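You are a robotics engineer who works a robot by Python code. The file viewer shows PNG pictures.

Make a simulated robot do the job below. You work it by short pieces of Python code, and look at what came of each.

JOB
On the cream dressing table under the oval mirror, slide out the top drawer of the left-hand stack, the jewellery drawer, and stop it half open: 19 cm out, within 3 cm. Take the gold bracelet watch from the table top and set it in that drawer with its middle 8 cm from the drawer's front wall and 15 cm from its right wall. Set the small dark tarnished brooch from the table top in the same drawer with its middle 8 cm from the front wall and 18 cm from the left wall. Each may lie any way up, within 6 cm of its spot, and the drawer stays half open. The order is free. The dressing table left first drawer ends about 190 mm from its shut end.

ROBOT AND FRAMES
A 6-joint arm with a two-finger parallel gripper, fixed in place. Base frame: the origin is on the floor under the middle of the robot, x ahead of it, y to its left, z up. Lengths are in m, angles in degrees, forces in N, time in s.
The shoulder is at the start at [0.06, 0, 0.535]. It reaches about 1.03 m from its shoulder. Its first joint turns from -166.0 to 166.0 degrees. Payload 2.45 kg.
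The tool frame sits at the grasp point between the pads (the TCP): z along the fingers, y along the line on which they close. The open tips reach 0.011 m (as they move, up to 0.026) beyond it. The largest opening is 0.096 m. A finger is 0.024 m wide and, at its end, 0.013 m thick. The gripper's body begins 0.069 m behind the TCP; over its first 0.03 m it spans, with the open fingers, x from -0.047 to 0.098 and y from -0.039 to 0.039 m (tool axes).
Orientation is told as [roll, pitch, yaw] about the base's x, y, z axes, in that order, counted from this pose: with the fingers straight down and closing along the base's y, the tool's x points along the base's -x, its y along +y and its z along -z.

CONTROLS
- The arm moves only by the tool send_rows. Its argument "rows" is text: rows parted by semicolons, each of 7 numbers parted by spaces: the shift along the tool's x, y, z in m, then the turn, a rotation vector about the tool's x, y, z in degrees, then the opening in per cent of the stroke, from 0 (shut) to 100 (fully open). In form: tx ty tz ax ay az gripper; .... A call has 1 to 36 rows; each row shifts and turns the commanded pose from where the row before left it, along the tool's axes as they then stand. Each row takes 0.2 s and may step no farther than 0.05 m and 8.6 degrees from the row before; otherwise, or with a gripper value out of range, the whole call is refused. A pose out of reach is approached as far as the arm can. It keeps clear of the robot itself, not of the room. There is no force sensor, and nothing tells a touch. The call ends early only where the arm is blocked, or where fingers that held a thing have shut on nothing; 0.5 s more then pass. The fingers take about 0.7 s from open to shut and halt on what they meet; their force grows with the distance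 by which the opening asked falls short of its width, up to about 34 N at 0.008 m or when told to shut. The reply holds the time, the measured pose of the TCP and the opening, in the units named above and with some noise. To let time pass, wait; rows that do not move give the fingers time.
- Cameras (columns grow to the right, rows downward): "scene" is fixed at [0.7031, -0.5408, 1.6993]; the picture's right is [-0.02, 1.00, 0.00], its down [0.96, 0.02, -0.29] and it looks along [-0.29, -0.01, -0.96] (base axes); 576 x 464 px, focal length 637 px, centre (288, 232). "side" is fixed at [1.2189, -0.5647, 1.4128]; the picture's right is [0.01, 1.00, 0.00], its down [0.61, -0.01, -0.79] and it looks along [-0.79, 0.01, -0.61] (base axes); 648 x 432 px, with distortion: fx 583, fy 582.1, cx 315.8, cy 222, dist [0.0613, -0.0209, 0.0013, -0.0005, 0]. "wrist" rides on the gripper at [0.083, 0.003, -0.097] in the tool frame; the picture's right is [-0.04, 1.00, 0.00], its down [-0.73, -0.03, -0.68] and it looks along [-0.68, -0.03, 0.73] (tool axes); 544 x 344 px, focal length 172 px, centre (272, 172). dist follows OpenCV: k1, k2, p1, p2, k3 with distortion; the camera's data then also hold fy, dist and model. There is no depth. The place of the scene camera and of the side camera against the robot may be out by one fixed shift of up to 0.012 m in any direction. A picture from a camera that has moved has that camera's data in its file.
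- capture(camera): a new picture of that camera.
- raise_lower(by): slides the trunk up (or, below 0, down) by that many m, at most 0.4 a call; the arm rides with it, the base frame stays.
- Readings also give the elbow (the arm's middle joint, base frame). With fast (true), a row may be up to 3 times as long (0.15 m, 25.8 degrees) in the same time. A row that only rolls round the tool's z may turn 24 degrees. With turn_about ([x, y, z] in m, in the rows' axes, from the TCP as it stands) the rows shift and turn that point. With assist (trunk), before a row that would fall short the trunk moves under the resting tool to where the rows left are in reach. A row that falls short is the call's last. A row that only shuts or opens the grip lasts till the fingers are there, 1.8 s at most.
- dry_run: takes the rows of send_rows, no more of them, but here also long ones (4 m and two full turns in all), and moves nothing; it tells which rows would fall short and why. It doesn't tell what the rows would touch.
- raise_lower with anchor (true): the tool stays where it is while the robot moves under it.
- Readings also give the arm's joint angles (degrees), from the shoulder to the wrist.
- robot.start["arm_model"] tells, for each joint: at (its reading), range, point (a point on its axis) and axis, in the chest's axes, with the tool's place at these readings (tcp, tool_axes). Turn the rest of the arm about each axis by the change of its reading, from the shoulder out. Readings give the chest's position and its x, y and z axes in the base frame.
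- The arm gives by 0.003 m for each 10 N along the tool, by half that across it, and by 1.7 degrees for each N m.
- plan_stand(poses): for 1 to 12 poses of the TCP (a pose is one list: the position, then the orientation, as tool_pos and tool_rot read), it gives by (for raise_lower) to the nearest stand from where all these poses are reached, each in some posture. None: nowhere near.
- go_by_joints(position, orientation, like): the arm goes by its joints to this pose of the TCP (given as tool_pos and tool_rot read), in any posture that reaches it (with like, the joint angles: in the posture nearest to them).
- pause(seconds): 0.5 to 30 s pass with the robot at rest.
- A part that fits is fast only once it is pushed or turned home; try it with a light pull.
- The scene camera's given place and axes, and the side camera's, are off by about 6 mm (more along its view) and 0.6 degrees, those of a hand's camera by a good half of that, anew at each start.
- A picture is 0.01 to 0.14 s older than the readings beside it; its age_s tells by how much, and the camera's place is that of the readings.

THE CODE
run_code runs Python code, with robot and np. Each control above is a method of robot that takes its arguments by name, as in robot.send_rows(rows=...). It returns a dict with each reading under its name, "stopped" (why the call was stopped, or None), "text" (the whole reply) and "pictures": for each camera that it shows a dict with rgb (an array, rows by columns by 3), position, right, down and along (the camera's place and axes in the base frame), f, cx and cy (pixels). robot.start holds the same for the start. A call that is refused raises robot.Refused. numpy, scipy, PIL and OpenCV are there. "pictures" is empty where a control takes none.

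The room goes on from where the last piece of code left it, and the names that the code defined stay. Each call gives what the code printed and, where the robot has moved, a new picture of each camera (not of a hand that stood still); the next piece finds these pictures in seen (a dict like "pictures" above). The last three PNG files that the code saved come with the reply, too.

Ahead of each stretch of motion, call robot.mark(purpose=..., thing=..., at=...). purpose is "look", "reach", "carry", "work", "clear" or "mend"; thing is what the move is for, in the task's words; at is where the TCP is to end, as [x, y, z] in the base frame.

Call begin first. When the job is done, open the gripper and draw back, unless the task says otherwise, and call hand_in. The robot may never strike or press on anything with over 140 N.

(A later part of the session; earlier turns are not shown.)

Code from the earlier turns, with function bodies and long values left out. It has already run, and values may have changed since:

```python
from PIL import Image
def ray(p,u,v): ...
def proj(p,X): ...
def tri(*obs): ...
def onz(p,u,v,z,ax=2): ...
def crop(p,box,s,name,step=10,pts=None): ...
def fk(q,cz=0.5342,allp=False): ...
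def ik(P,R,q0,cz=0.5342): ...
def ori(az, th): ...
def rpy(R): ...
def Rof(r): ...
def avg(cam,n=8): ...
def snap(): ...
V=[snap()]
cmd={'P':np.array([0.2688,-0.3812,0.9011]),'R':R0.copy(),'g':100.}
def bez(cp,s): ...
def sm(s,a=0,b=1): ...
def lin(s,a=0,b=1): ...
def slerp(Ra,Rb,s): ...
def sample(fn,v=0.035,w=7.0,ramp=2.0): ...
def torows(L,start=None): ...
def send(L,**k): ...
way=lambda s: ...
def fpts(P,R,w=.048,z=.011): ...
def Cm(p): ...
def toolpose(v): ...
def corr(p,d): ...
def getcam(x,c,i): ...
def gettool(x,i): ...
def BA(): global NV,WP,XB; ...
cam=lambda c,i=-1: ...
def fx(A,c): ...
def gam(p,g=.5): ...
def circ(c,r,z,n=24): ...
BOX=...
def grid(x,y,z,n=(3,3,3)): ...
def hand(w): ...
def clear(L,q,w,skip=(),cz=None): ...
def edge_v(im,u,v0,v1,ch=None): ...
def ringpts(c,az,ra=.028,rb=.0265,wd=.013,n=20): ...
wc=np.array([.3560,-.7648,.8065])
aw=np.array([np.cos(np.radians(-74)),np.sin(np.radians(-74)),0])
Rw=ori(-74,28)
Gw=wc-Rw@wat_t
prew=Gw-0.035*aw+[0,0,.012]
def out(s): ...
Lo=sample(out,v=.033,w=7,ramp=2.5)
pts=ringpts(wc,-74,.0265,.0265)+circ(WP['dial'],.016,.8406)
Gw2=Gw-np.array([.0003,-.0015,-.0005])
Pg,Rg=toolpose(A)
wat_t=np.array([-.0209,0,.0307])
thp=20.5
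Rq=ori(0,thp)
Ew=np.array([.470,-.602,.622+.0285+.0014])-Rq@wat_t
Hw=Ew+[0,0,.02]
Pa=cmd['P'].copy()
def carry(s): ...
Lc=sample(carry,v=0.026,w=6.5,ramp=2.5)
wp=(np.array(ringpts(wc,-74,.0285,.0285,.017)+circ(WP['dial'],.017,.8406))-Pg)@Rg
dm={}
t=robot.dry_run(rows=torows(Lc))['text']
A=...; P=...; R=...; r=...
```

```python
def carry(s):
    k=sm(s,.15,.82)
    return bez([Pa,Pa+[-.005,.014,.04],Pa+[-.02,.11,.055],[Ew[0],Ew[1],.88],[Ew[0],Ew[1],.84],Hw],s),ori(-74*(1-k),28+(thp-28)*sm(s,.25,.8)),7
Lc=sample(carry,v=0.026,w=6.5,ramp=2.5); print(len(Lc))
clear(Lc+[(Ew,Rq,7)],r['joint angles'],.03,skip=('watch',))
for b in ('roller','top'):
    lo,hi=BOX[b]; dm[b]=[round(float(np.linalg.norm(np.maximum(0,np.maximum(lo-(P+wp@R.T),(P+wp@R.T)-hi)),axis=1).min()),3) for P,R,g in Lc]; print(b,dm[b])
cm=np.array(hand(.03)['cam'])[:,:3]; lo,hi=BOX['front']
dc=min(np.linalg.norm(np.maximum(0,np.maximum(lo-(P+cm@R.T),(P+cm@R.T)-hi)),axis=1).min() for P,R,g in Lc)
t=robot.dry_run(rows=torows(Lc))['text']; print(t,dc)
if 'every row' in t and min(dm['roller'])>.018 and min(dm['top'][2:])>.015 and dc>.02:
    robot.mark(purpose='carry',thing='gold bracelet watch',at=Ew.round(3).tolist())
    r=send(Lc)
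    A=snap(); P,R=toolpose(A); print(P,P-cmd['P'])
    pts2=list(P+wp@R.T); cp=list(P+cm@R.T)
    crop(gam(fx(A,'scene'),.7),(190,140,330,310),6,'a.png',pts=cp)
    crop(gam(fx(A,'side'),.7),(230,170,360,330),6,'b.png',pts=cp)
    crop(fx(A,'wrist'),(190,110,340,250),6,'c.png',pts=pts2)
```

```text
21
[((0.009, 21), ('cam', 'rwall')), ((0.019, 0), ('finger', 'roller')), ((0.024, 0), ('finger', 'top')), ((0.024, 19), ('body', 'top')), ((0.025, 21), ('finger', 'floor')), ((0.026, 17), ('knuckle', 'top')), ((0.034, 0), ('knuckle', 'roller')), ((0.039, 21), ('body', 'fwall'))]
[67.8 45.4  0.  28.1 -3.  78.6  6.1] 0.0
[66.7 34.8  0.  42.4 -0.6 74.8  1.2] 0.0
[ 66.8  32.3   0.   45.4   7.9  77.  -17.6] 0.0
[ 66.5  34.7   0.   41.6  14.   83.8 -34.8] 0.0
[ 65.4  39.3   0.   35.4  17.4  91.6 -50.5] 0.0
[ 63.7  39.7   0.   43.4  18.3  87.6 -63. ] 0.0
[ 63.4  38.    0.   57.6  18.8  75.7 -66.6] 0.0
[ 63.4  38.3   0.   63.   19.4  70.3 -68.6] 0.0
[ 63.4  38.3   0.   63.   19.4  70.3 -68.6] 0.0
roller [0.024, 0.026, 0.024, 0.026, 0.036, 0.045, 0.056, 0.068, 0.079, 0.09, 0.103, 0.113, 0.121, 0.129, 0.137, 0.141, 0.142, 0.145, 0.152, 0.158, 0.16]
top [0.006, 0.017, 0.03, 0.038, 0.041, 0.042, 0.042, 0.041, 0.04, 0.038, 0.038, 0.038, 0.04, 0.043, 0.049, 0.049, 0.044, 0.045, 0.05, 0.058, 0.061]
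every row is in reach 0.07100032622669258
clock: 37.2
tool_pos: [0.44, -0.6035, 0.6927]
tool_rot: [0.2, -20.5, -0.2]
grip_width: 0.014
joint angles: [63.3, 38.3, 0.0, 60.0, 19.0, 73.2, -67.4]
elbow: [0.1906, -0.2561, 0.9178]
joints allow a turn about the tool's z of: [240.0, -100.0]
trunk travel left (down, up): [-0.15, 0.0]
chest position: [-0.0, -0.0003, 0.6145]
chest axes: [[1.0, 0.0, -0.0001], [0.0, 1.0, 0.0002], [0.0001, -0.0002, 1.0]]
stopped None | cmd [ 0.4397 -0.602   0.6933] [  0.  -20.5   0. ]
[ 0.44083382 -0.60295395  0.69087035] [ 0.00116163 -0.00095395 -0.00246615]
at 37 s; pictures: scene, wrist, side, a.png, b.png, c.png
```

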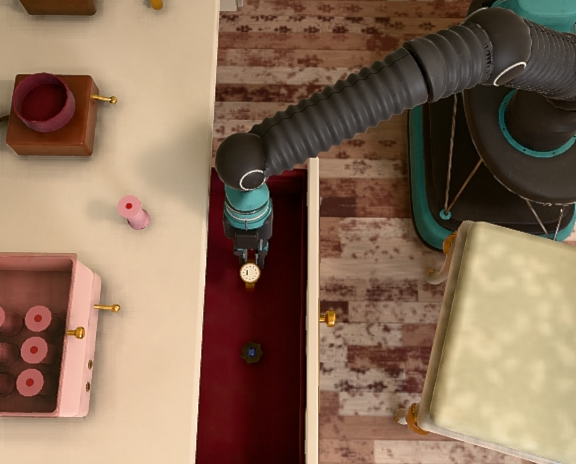

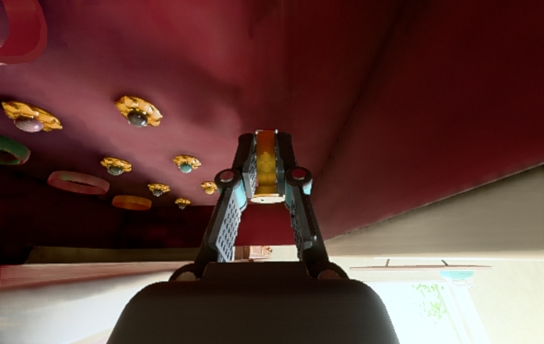

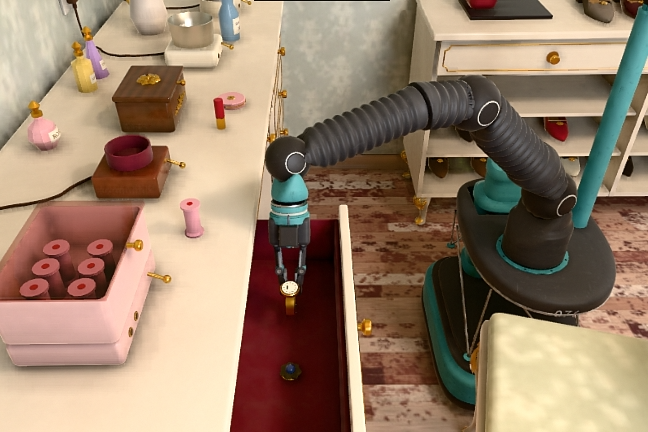

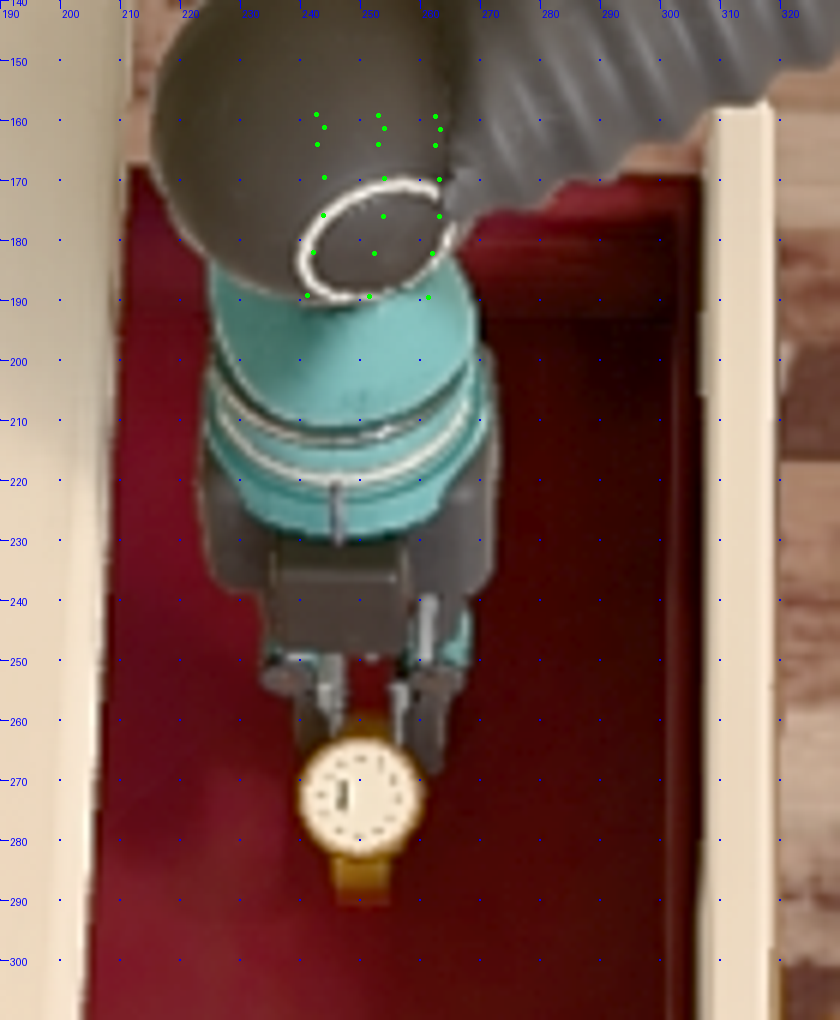

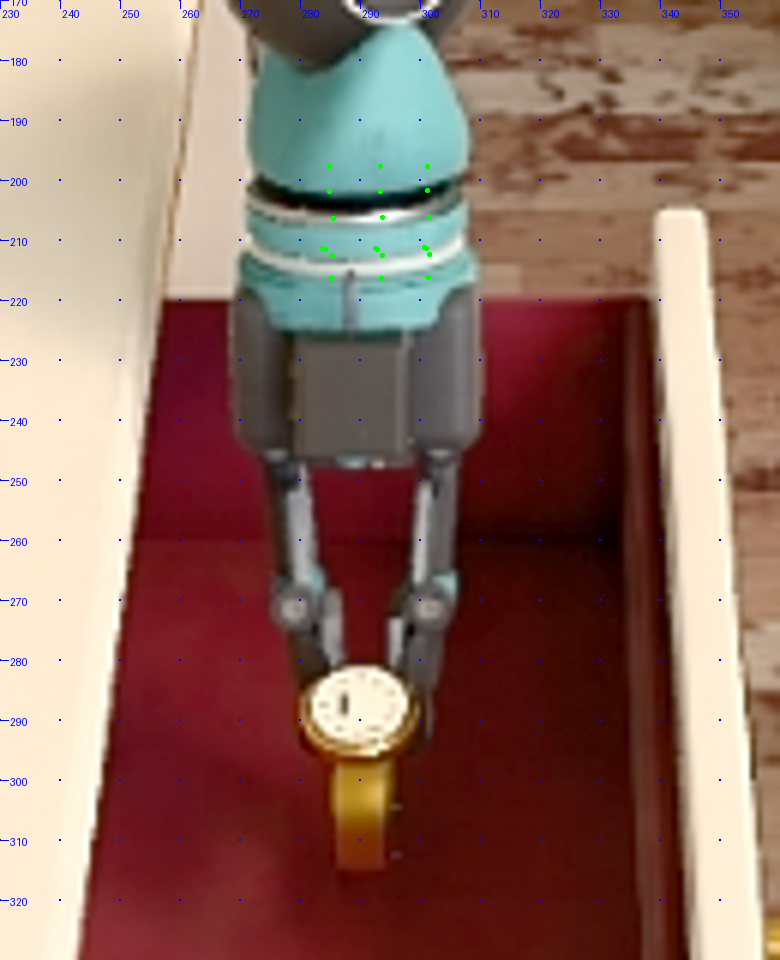

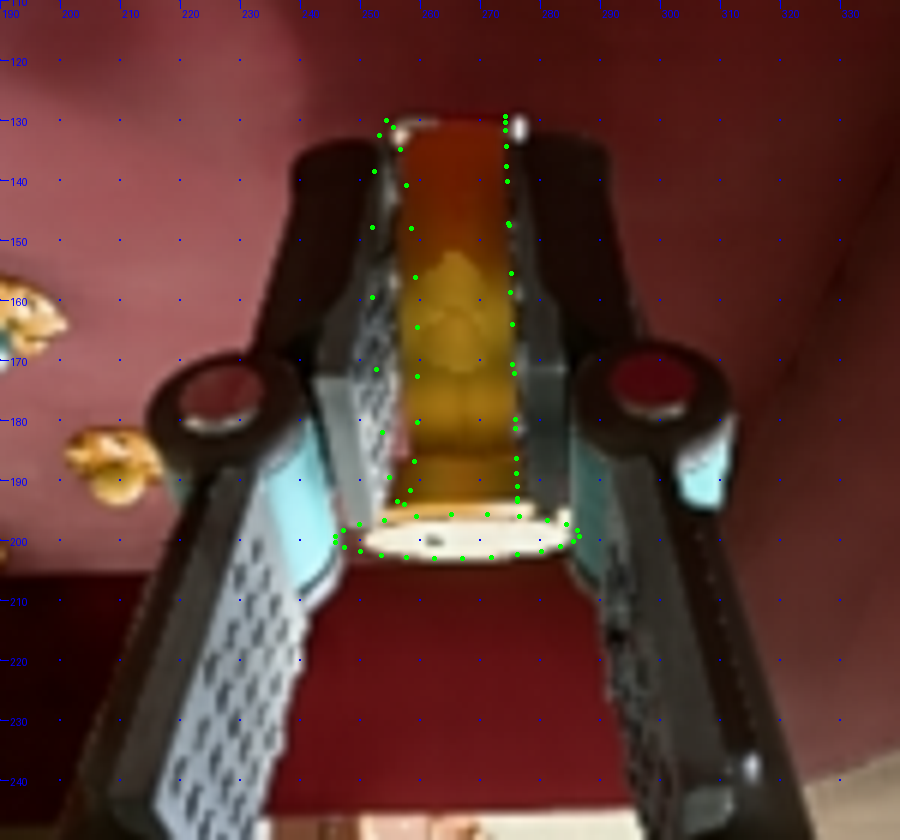

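```python
Ew2=Ew+[0,0,.0018]; Pa=cmd['P'].copy()
robot.mark(purpose='carry',thing='gold bracelet watch',at=Ew2.round(3).tolist())
r=send(sample(lambda s:(Pa+(Ew2-Pa)*s,Rq,7),v=0.007,ramp=1.2))
robot.mark(purpose='clear',thing='gold bracelet watch',at=Ew2.round(3).tolist())
r=send([(Ew2,Rq,46)])
A=snap(); P,R=toolpose(A); print(P,P-cmd['P'])
crop(gam(fx(A,'scene'),.7),(190,200,350,380),5,'a.png')
crop(gam(fx(A,'side'),.7),(230,220,380,390),5,'b.png')
crop(fx(A,'wrist'),(190,90,340,250),5,'c.png')
```

```text
clock: 38.3
tool_pos: [0.4418, -0.6017, 0.6749]
tool_rot: [0.2, -20.5, -0.2]
grip_width: 0.014
joint angles: [63.3, 38.4, 0.0, 62.4, 19.3, 70.9, -68.2]
elbow: [0.1905, -0.2602, 0.9186]
joints allow a turn about the tool's z of: [240.0, -100.0]
trunk travel left (down, up): [-0.15, 0.0]
chest position: [-0.0, -0.0003, 0.6144]
chest axes: [[1.0, 0.0, -0.0001], [0.0, 1.0, 0.0003], [0.0001, -0.0003, 1.0]]
stopped None | cmd [ 0.4397 -0.602   0.6751] [  0.  -20.5   0. ]
clock: 39.2
tool_pos: [0.4419, -0.602, 0.6752]
tool_rot: [0.2, -20.5, -0.2]
grip_width: 0.0445
joint angles: [63.3, 38.5, 0.0, 62.2, 19.3, 71.0, -68.2]
elbow: [0.1902, -0.2602, 0.9136]
joints allow a turn about the tool's z of: [240.0, -100.0]
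trunk travel left (down, up): [-0.15, 0.0]
chest position: [-0.0, -0.0003, 0.6145]
chest axes: [[1.0, 0.0, 0.0], [0.0, 1.0, 0.0002], [0.0, -0.0002, 1.0]]
stopped None | cmd [ 0.4397 -0.602   0.6751] [  0.  -20.5   0. ]
[ 0.44014929 -0.6031701   0.67461247] [ 0.0004771  -0.0011701  -0.00052403]
at 40 s; pictures: scene, wrist, side, a.png, b.png, c.png
```

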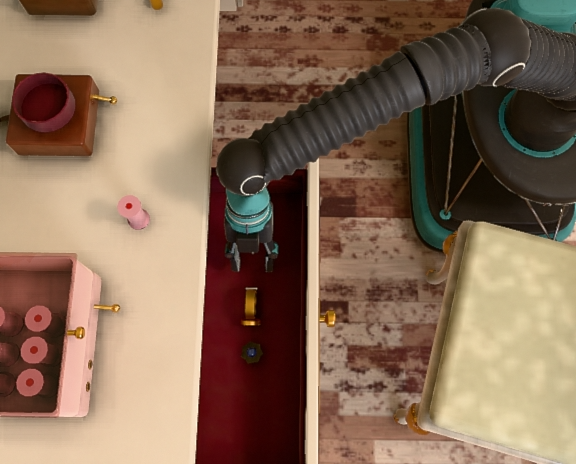

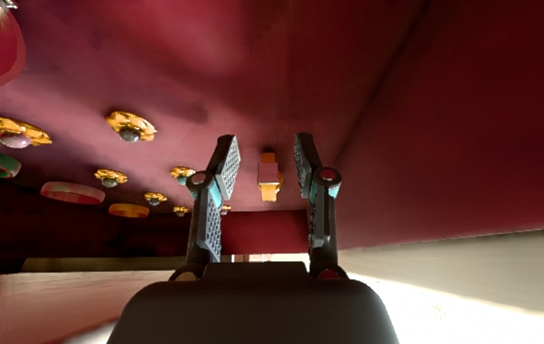

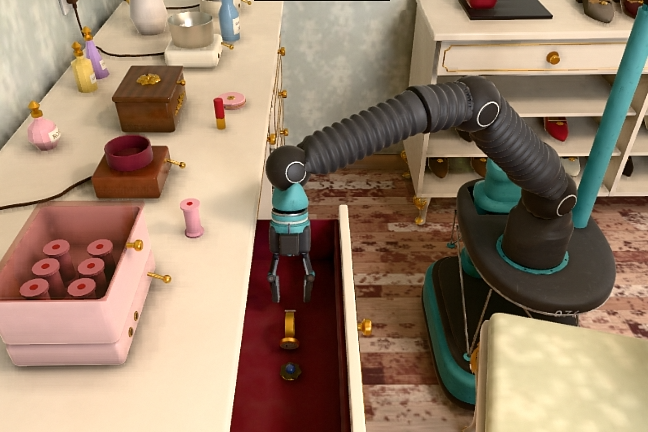

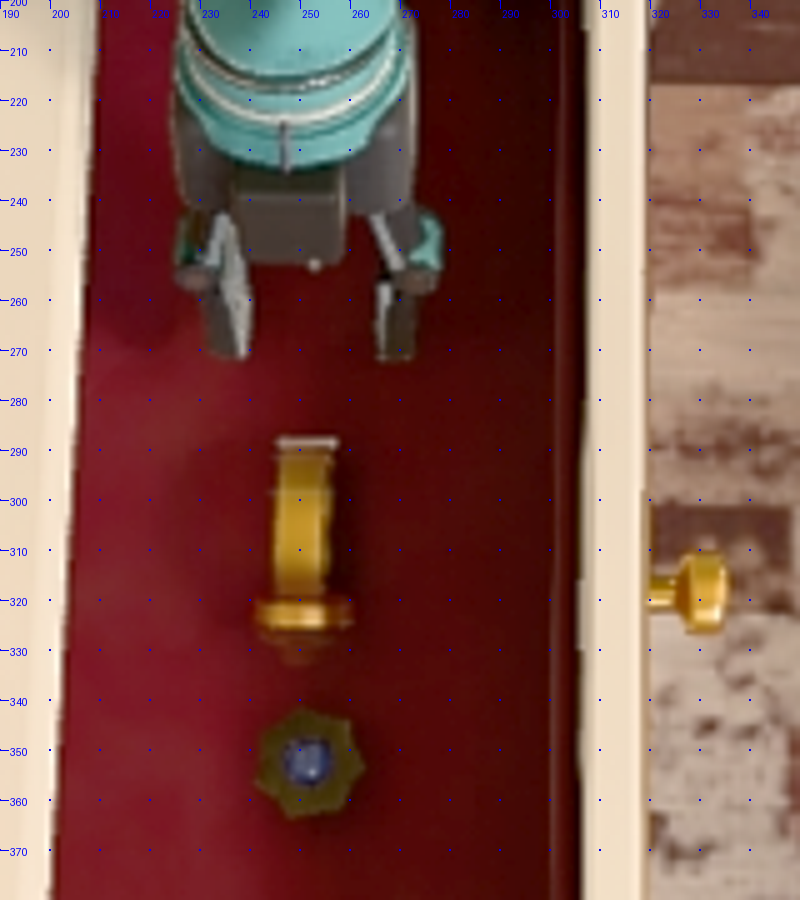

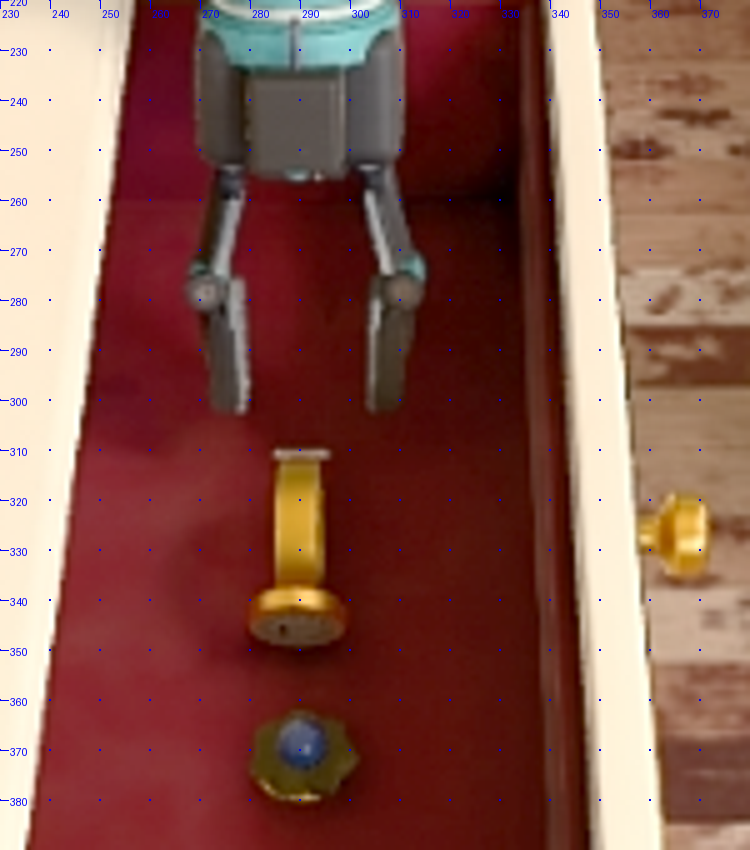

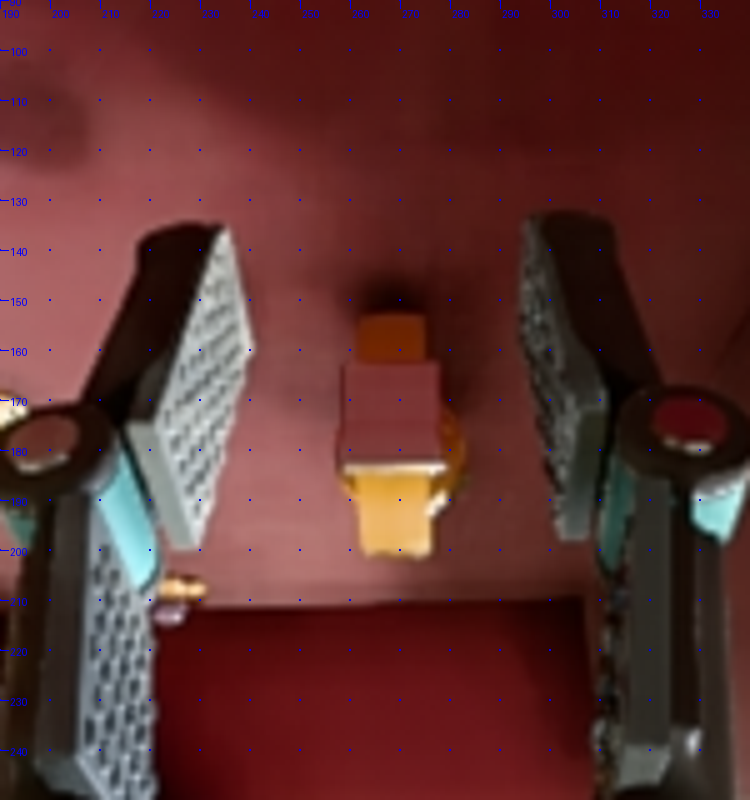

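```python
A=snap(); s_,d_,w=fx(A,'scene'),fx(A,'side'),fx(A,'wrist')
print('clasp top edge',tri((s_,251.4,288.5),(d_,290.2,310.8),(w,268.7,183.7)))
print('dial face',tri((s_,250.7,326),(d_,289.4,345.5)))
print('brooch gem',tri((s_,251.8,352.2),(d_,290.2,368.6)))
c2=np.array([.515,-.6015,.622+.0265]); a=np.radians(108)
up=np.array([np.sin(a),0,np.cos(a)]); e1=np.array([np.cos(a),0,-np.sin(a)])
pts=ringpts(c2,-1,.0265,.0265,.014)+[c2+.034*up+.016*(np.cos(t)*e1+np.sin(t)*np.array([0,1,0])) for t in np.linspace(0,6.28,16)]+[c2-.0285*up+s*.013*e1+[0,k*.0095,0] for s in (1,-1) for k in (1,-1)]
crop(gam(s_,.7),(225,275,280,340),12,'a.png',pts=pts)
crop(gam(d_,.7),(265,298,320,360),12,'b.png',pts=pts)
crop(w,(240,140,300,210),11,'c.png',pts=pts)
```

```text
clasp top edge (array([ 0.4923, -0.6036,  0.6648]), [0.0004, 0.0005, 0.0001])
dial face (array([ 0.5512, -0.6041,  0.6414]), [0.0003, 0.0003])
brooch gem (array([ 0.5936, -0.6015,  0.6334]), [0.0005, 0.0005])
at 40 s; pictures: a.png, b.png, c.png
```

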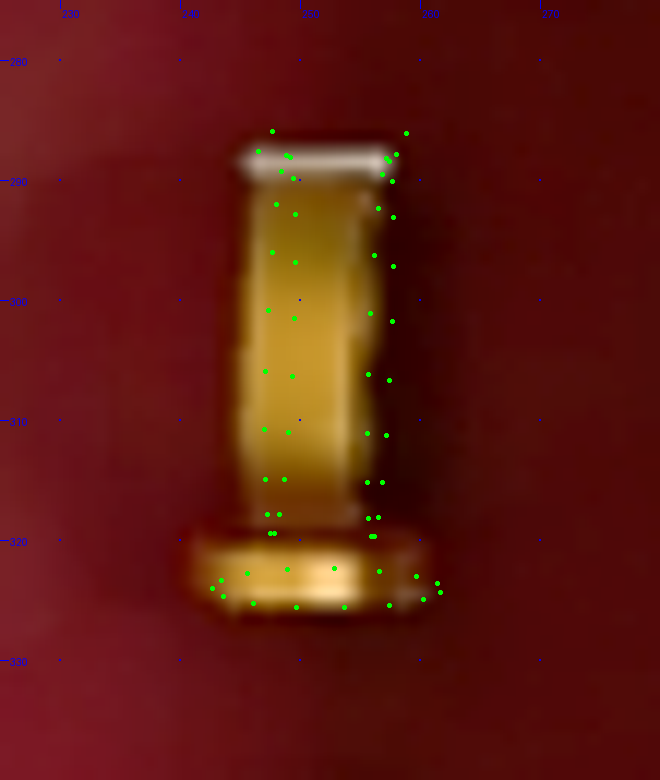

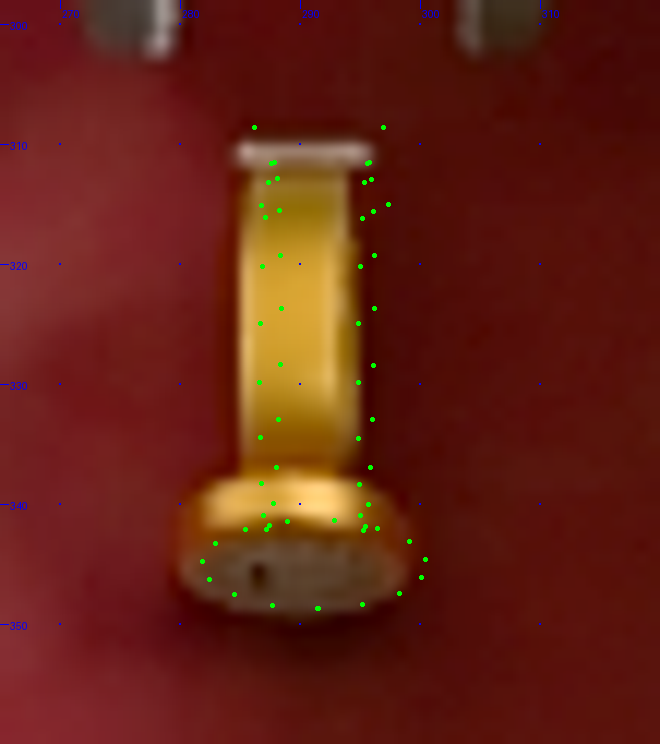

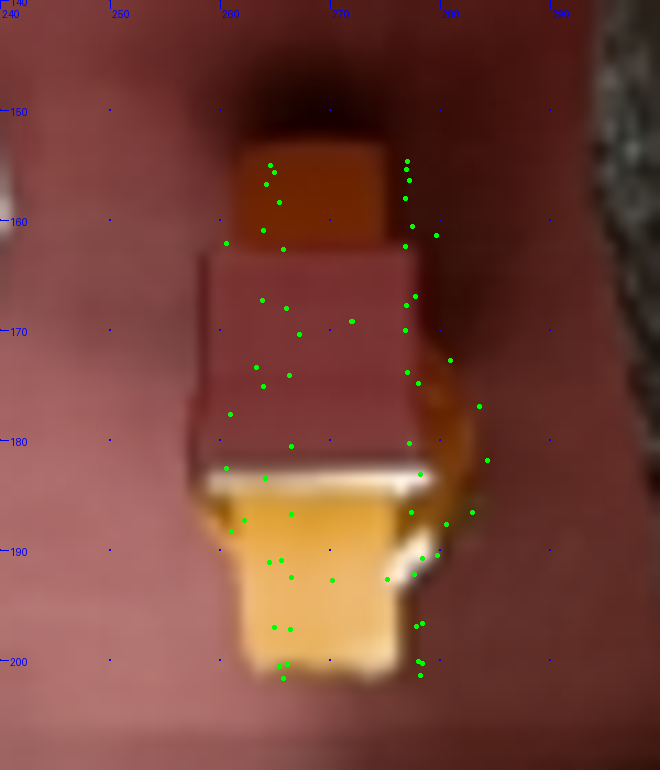

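```python
c2=np.array([.5175,-.6038,.648]); wt2=np.array([.006,0,.036])
G2=c2-Rq@wt2-np.array([.0008,-.0009,-.0008]); Pa=cmd['P'].copy(); print(G2)
E2=G2+[-.062,0.0005,0.0]
clear([(G2,Rq,46),(E2,Rq,46)],r['joint angles'],.045,skip=('watch',))
robot.mark(purpose='mend',thing='gold bracelet watch',at=G2.round(3).tolist())
r=send(sample(lambda s:(Pa+(G2-Pa)*s,Rq,46-8*s),v=0.018,ramp=1.5)+[(G2,Rq,7)])
A=snap(); P,R=toolpose(A); print(P,P-cmd['P'])
crop(gam(fx(A,'side'),.7),(230,220,380,390),5,'b.png')
crop(fx(A,'wrist'),(190,80,340,240),5,'c.png')
```

```text
[ 0.50971257 -0.6029      0.68462144]
[((0.022, 1), ('cam', 'rwall')), ((0.023, 0), ('body', 'top')), ((0.034, 1), ('knuckle', 'fwall')), ((0.035, 0), ('knuckle', 'top')), ((0.036, 0), ('finger', 'floor'))]
[ 58.3  45.    0.   49.2  17.9  75.4 -61.3] 0.0
[ 62.8  38.8   0.   60.3  19.1  72.1 -67.3] 0.0
[ 62.8  38.8   0.   60.3  19.1  72.1 -67.3] 0.0
clock: 41.9
tool_pos: [0.5116, -0.603, 0.6849]
tool_rot: [0.3, -20.7, -0.1]
grip_width: 0.0141
joint angles: [58.3, 45.2, 0.0, 48.9, 18.2, 75.6, -61.2]
elbow: [0.2291, -0.2742, 0.8794]
joints allow a turn about the tool's z of: [230.0, -110.0]
trunk travel left (down, up): [-0.15, 0.0]
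chest position: [-0.0, -0.0003, 0.6145]
chest axes: [[1.0, 0.0, 0.0], [0.0, 1.0, 0.0002], [0.0, -0.0002, 1.0]]
stopped None | cmd [ 0.5097 -0.6029  0.6846] [  0.  -20.5   0. ]
[ 0.51023768 -0.6029455   0.68382292] [ 5.25110726e-04 -4.54987530e-05 -7.98520592e-04]
at 42 s; pictures: scene, wrist, side, b.png, c.png
```

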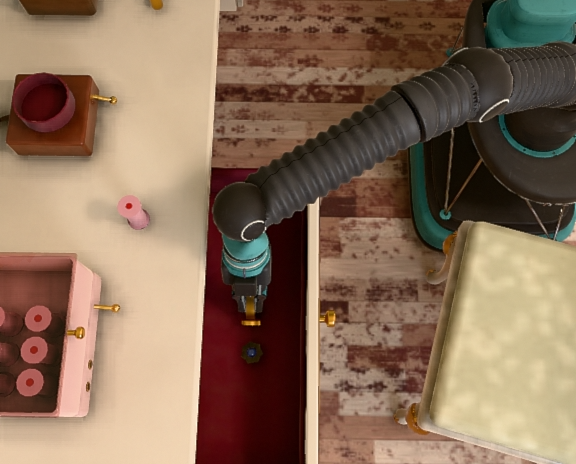

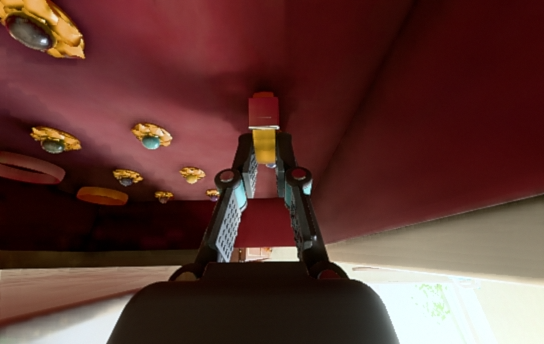

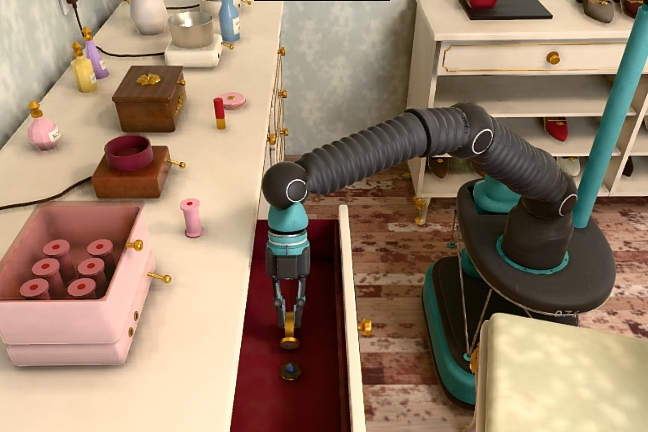

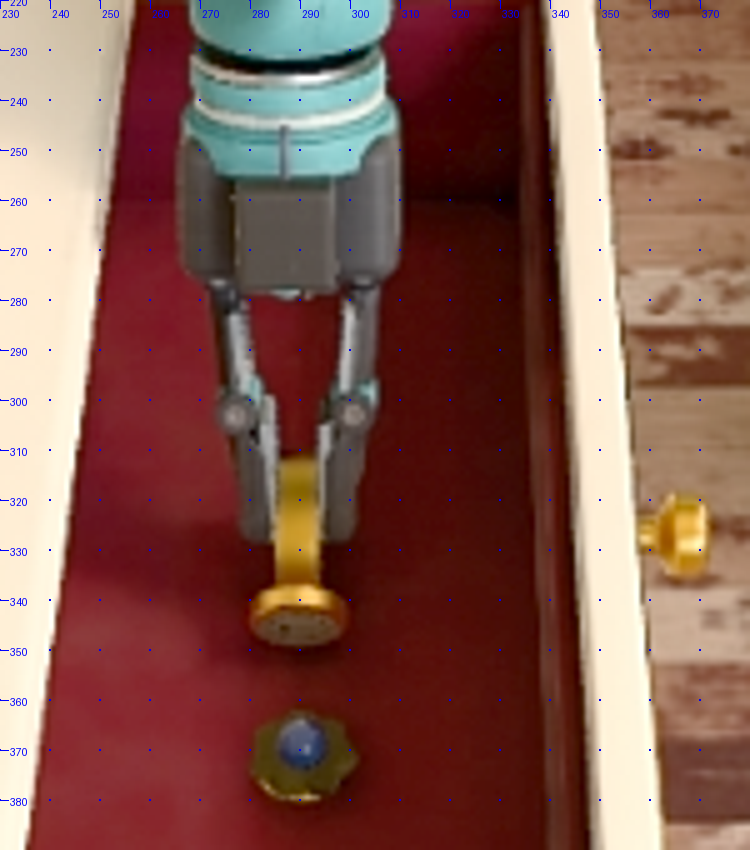

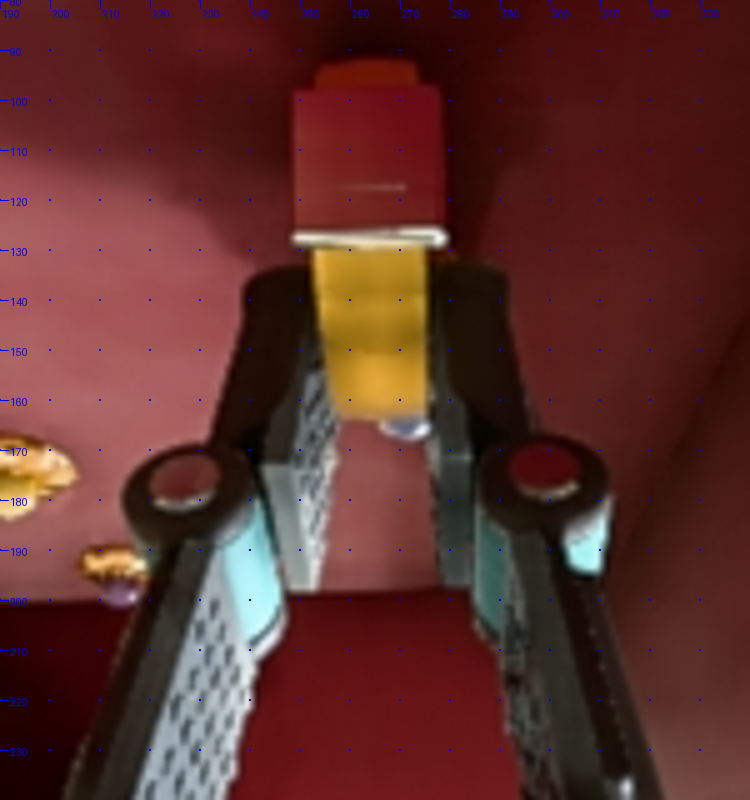

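```python
Pa=cmd['P'].copy(); E2=Pa+[-.062,0.001,0.0003]
robot.mark(purpose='mend',thing='gold bracelet watch',at=E2.round(3).tolist())
r=send(sample(lambda s:(bez([Pa,Pa+[0,0,.02],E2+[0,0,.02],E2],s),Rq,7),v=0.012,ramp=2))
robot.mark(purpose='clear',thing='gold bracelet watch',at=E2.round(3).tolist())
r=send([(E2,Rq,46)])
A=snap(); P,R=toolpose(A); print(P,P-cmd['P'])
crop(gam(fx(A,'side'),.7),(230,220,380,390),5,'b.png')
crop(fx(A,'wrist'),(190,80,340,240),5,'c.png')
```

```text
clock: 44.0
tool_pos: [0.4471, -0.601, 0.6857]
tool_rot: [0.3, -20.3, -0.2]
grip_width: 0.0141
joint angles: [62.7, 39.0, 0.0, 59.9, 18.9, 72.7, -67.0]
elbow: [0.195, -0.2585, 0.9149]
joints allow a turn about the tool's z of: [240.0, -100.0]
trunk travel left (down, up): [-0.15, 0.0]
chest position: [-0.0, -0.0003, 0.6145]
chest axes: [[1.0, 0.0, 0.0], [0.0, 1.0, 0.0002], [0.0, -0.0002, 1.0]]
stopped None | cmd [ 0.4477 -0.6019  0.6849] [  0.  -20.5   0. ]
clock: 44.9
tool_pos: [0.4472, -0.6013, 0.6853]
tool_rot: [0.3, -20.3, -0.2]
grip_width: 0.0442
joint angles: [62.7, 39.1, 0.0, 59.8, 18.9, 72.7, -67.0]
elbow: [0.1933, -0.2621, 0.912]
joints allow a turn about the tool's z of: [240.0, -100.0]
trunk travel left (down, up): [-0.15, 0.0]
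chest position: [-0.0, -0.0003, 0.6144]
chest axes: [[1.0, 0.0, 0.0], [0.0, 1.0, 0.0002], [0.0, -0.0002, 1.0]]
stopped None | cmd [ 0.4477 -0.6019  0.6849] [  0.  -20.5   0. ]
[ 0.44846077 -0.60308312  0.68383236] [ 0.0007482  -0.00118312 -0.00108908]
at 45 s; pictures: scene, wrist, side, b.png, c.png
```

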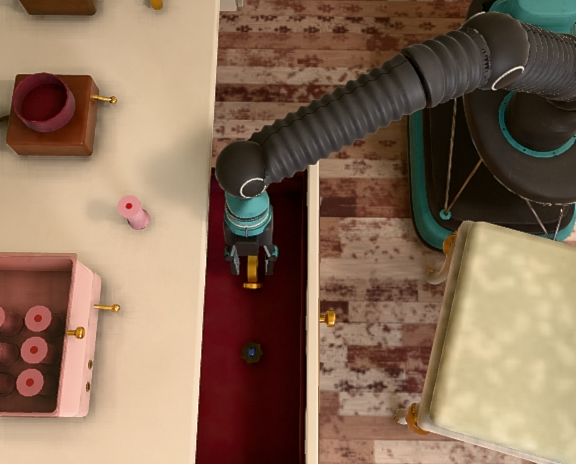

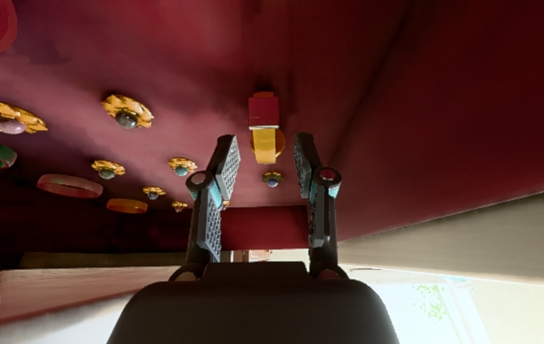

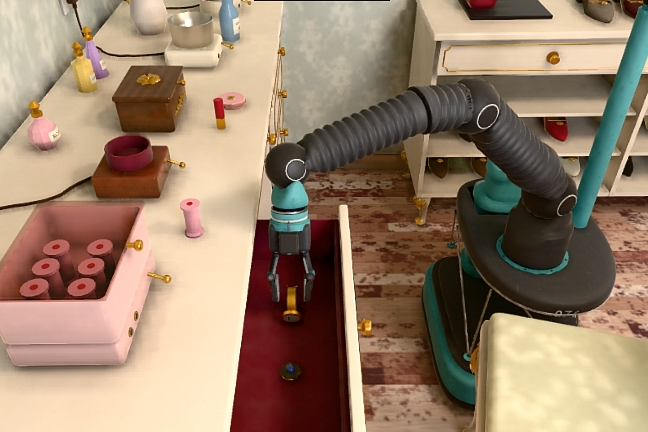

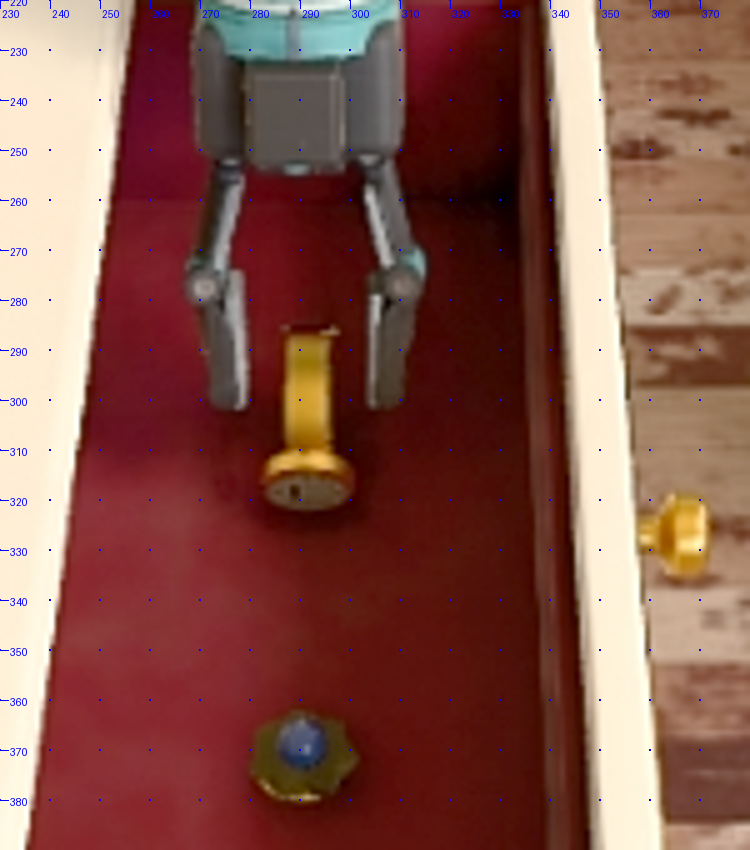

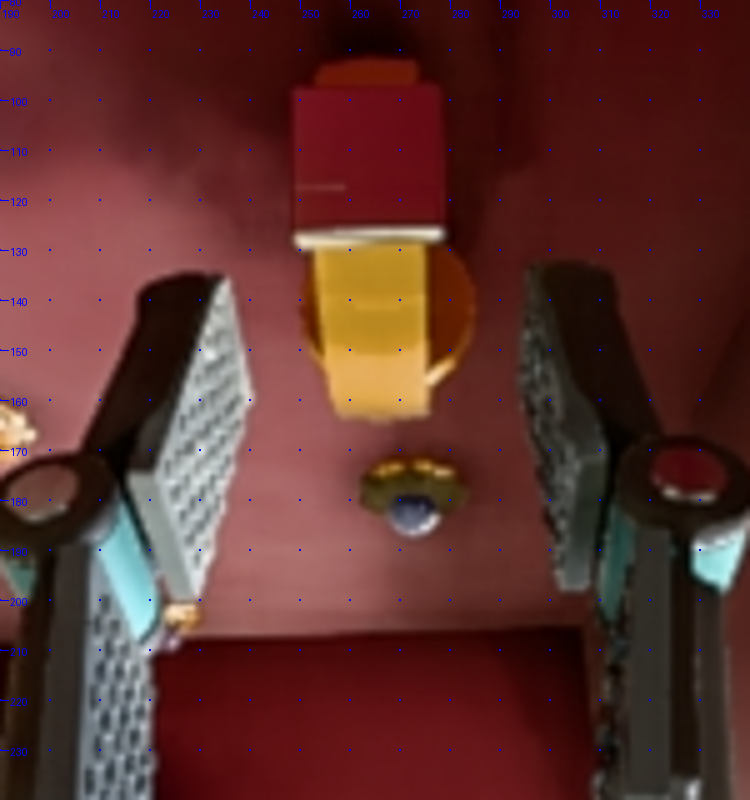

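```python
Pa=cmd['P'].copy(); E3=np.array([.40,-.54,.875])
L=sample(lambda s:(bez([Pa,Pa+[-.01,0,.10],Pa+[-.02,0.005,.165],E3],s),Rq,46+54*lin(s,.6,.95)),v=.035,ramp=2)
clear(L,r['joint angles'],.045,skip=('watch',))
t=robot.dry_run(rows=torows(L))['text']; print(t); assert 'every row' in t
robot.mark(purpose='clear',thing='jewellery drawer',at=E3.tolist())
r=send(L)
A=snap(); s_,d_=fx(A,'scene'),fx(A,'side')
spots=[[.459,-.602,.648],[.592,-.602,.628]]
crop(gam(s_,.7),(200,230,350,380),6,'a.png',pts=spots)
crop(gam(d_,.7),(240,260,390,400),6,'b.png',pts=spots)
D=[np.abs(A[c]['rgb'].astype(int)-V[0][c]['rgb']).clip(0,85).astype(np.uint8)[:432,:300]*3 for c in ('scene','side')]
Image.fromarray(np.hstack(D)).resize((1200,864)).save('c.png')
```

```text
[((0.019, 1), ('knuckle', 'top')), ((0.024, 0), ('body', 'top')), ((0.029, 0), ('cam', 'rwall')), ((0.029, 2), ('finger', 'top')), ((0.033, 0), ('knuckle', 'fwall'))]
[ 62.8  38.6   0.   59.5  19.   73.1 -67. ] 0.0
[ 63.   38.3   0.   56.5  18.7  76.2 -66. ] 0.0
[ 63.2  38.2   0.   52.2  18.5  80.6 -64.8] 0.0
[ 63.5  38.1   0.   47.6  18.3  85.  -63.6] 0.0
[ 63.7  37.9   0.   43.5  18.3  89.3 -62.4] 0.0
[ 63.9  36.7   0.   41.2  18.4  92.6 -61.5] 0.0
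[ 64.   33.5   0.   43.2  18.4  93.8 -61.3] 0.0
[ 64.1  29.9   0.   47.3  18.4  93.3 -61.5] 0.0
[ 64.1  28.6   0.   49.   18.4  93.  -61.6] 0.0
[ 64.1  28.6   0.   49.   18.4  93.  -61.6] 0.0
every row is in reach
clock: 47.2
tool_pos: [0.4016, -0.5401, 0.875]
tool_rot: [-0.3, -20.4, -0.1]
grip_width: 0.0957
joint angles: [63.9, 28.7, 0.0, 48.9, 18.1, 93.0, -61.3]
elbow: [0.1614, -0.2139, 0.9616]
joints allow a turn about the tool's z of: [230.0, -110.0]
trunk travel left (down, up): [-0.15, 0.0]
chest position: [-0.0, -0.0002, 0.6144]
chest axes: [[1.0, 0.0, 0.0], [0.0, 1.0, 0.0002], [0.0, -0.0002, 1.0]]
stopped None | cmd [ 0.4   -0.54   0.875] [  0.  -20.5   0. ]
at 47 s; pictures: scene, wrist, side, a.png, b.png, c.png
```

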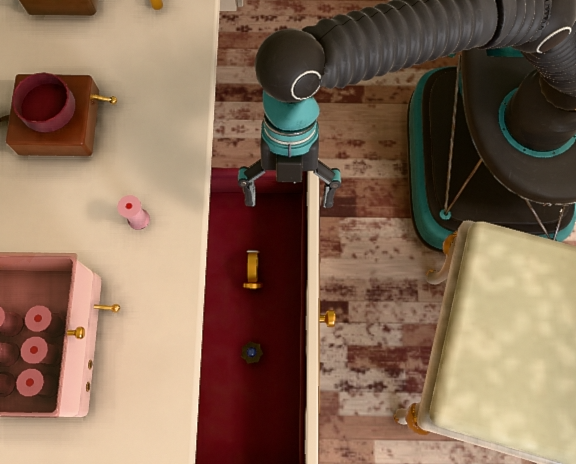

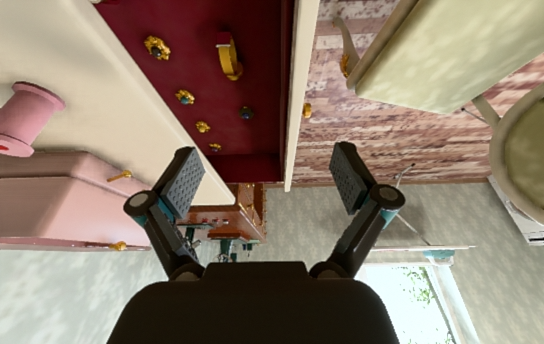

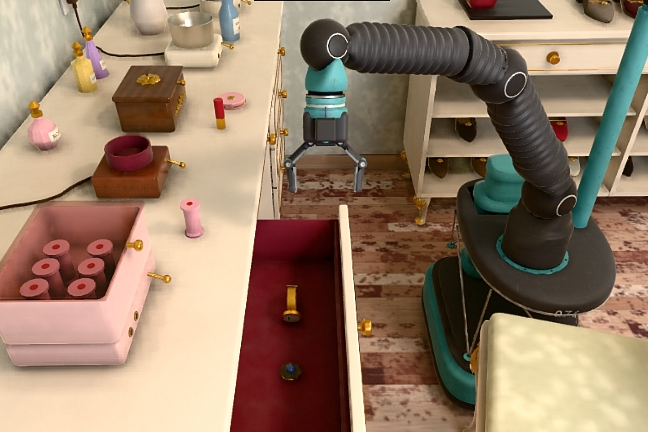

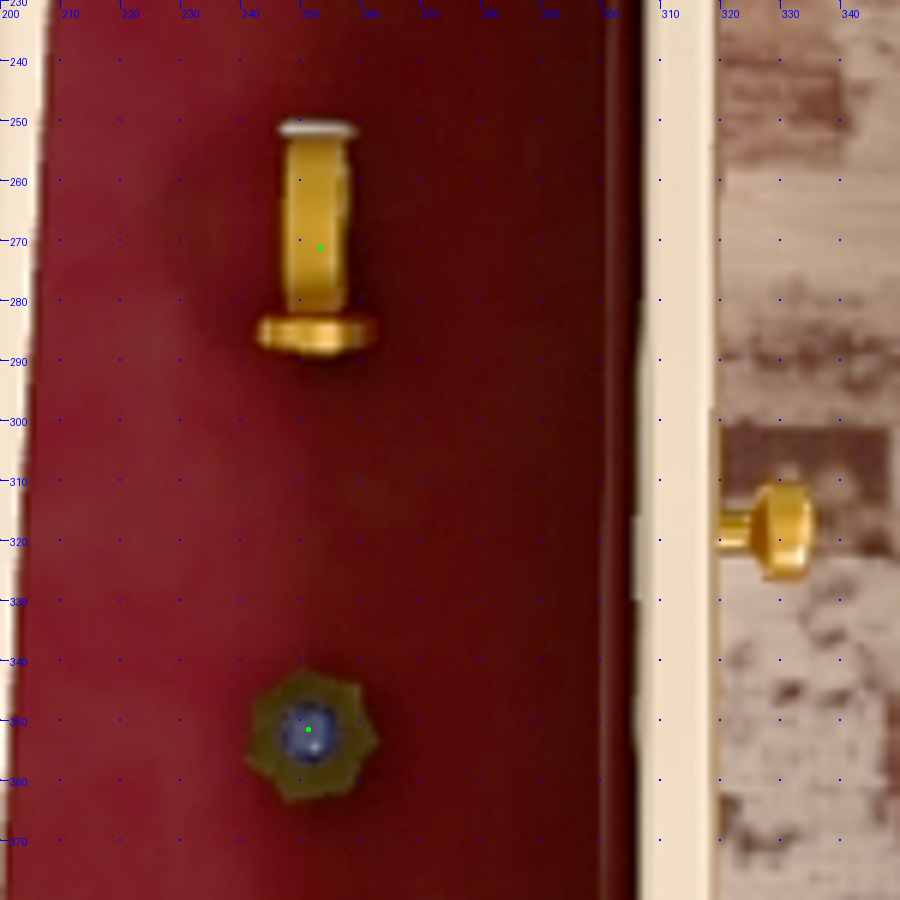

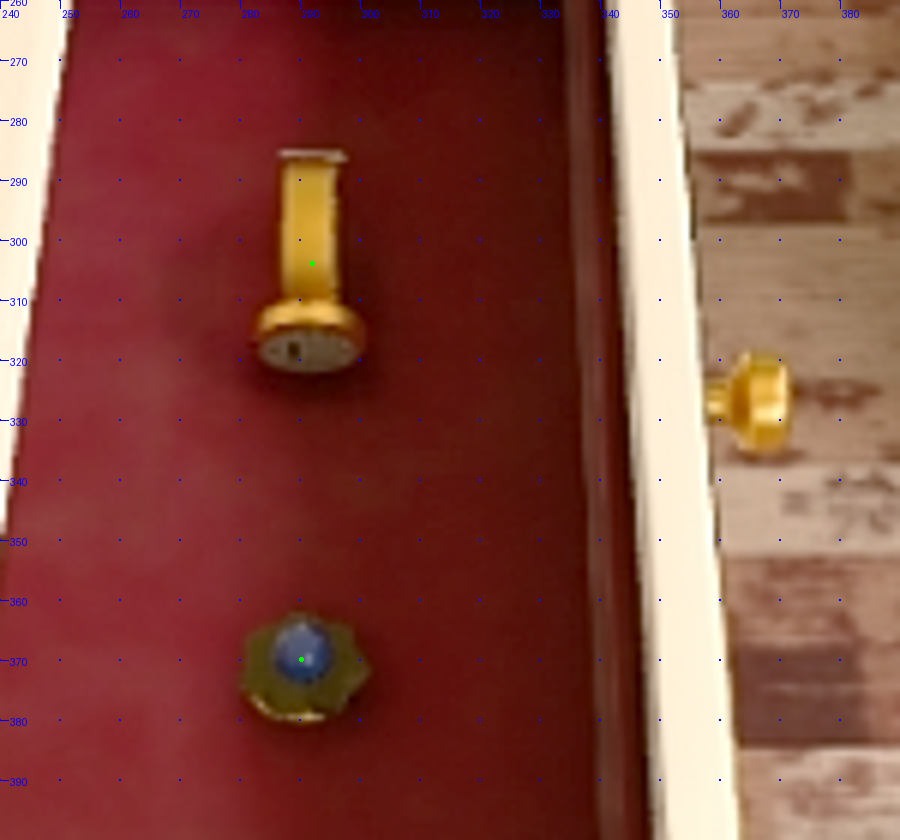

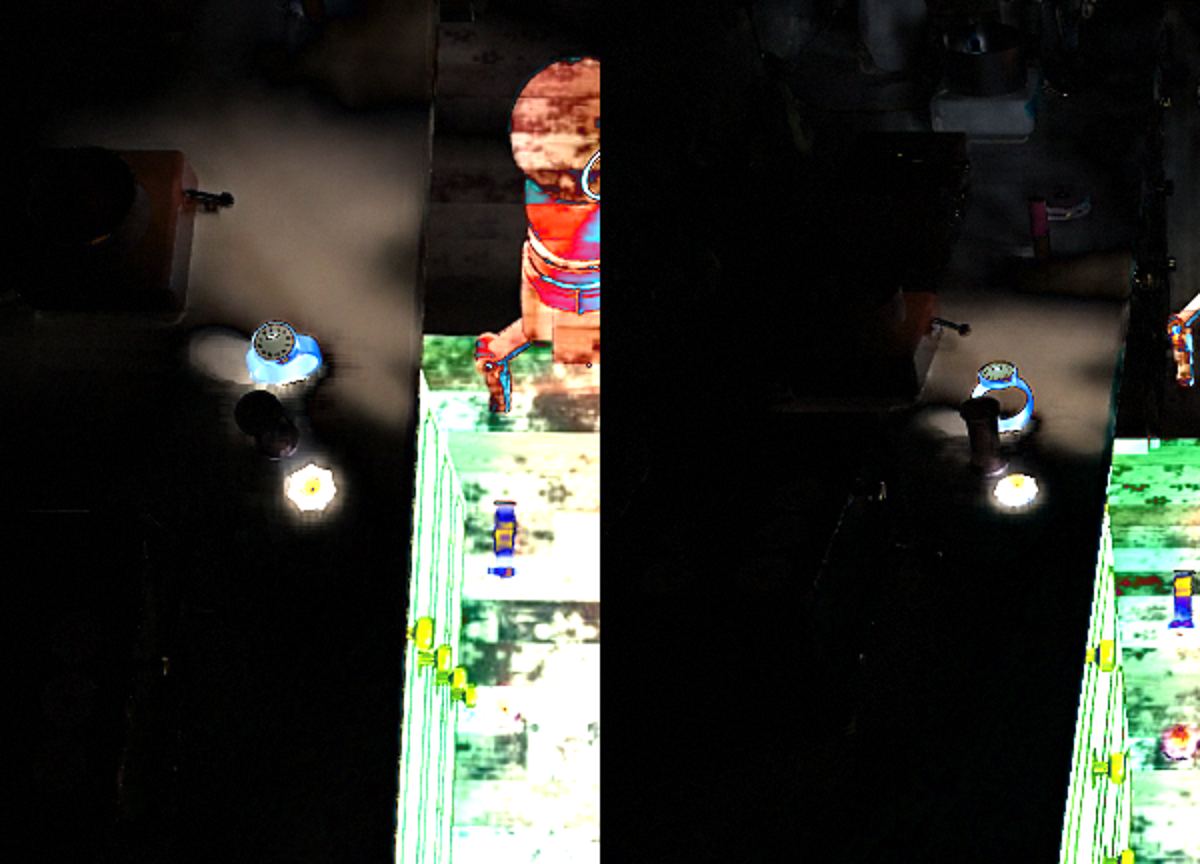

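```python
k=tri((s_,331.2,318.5),(d_,367.8,327))[0]; print('drawer out',k[1]-WP['knob1'][1])
m=onz(s_,252.5,270.5,.65); print('watch: from front',-.522-m[1],'from right',m[0]-.309)
b=tri((s_,251.8,352.2),(d_,290.2,368.6))[0]; print('brooch: from front',-.522-b[1],'from left',.773-b[0])
```

```text
drawer out 0.1929742113451544
watch: from front 0.08140000000000003 from right 0.1491
brooch: from front 0.07950000000000002 from left 0.1794
at 47 s; pictures: none, as the robot has not moved
```

Request:
hand_in()

```text
Handed in.
```

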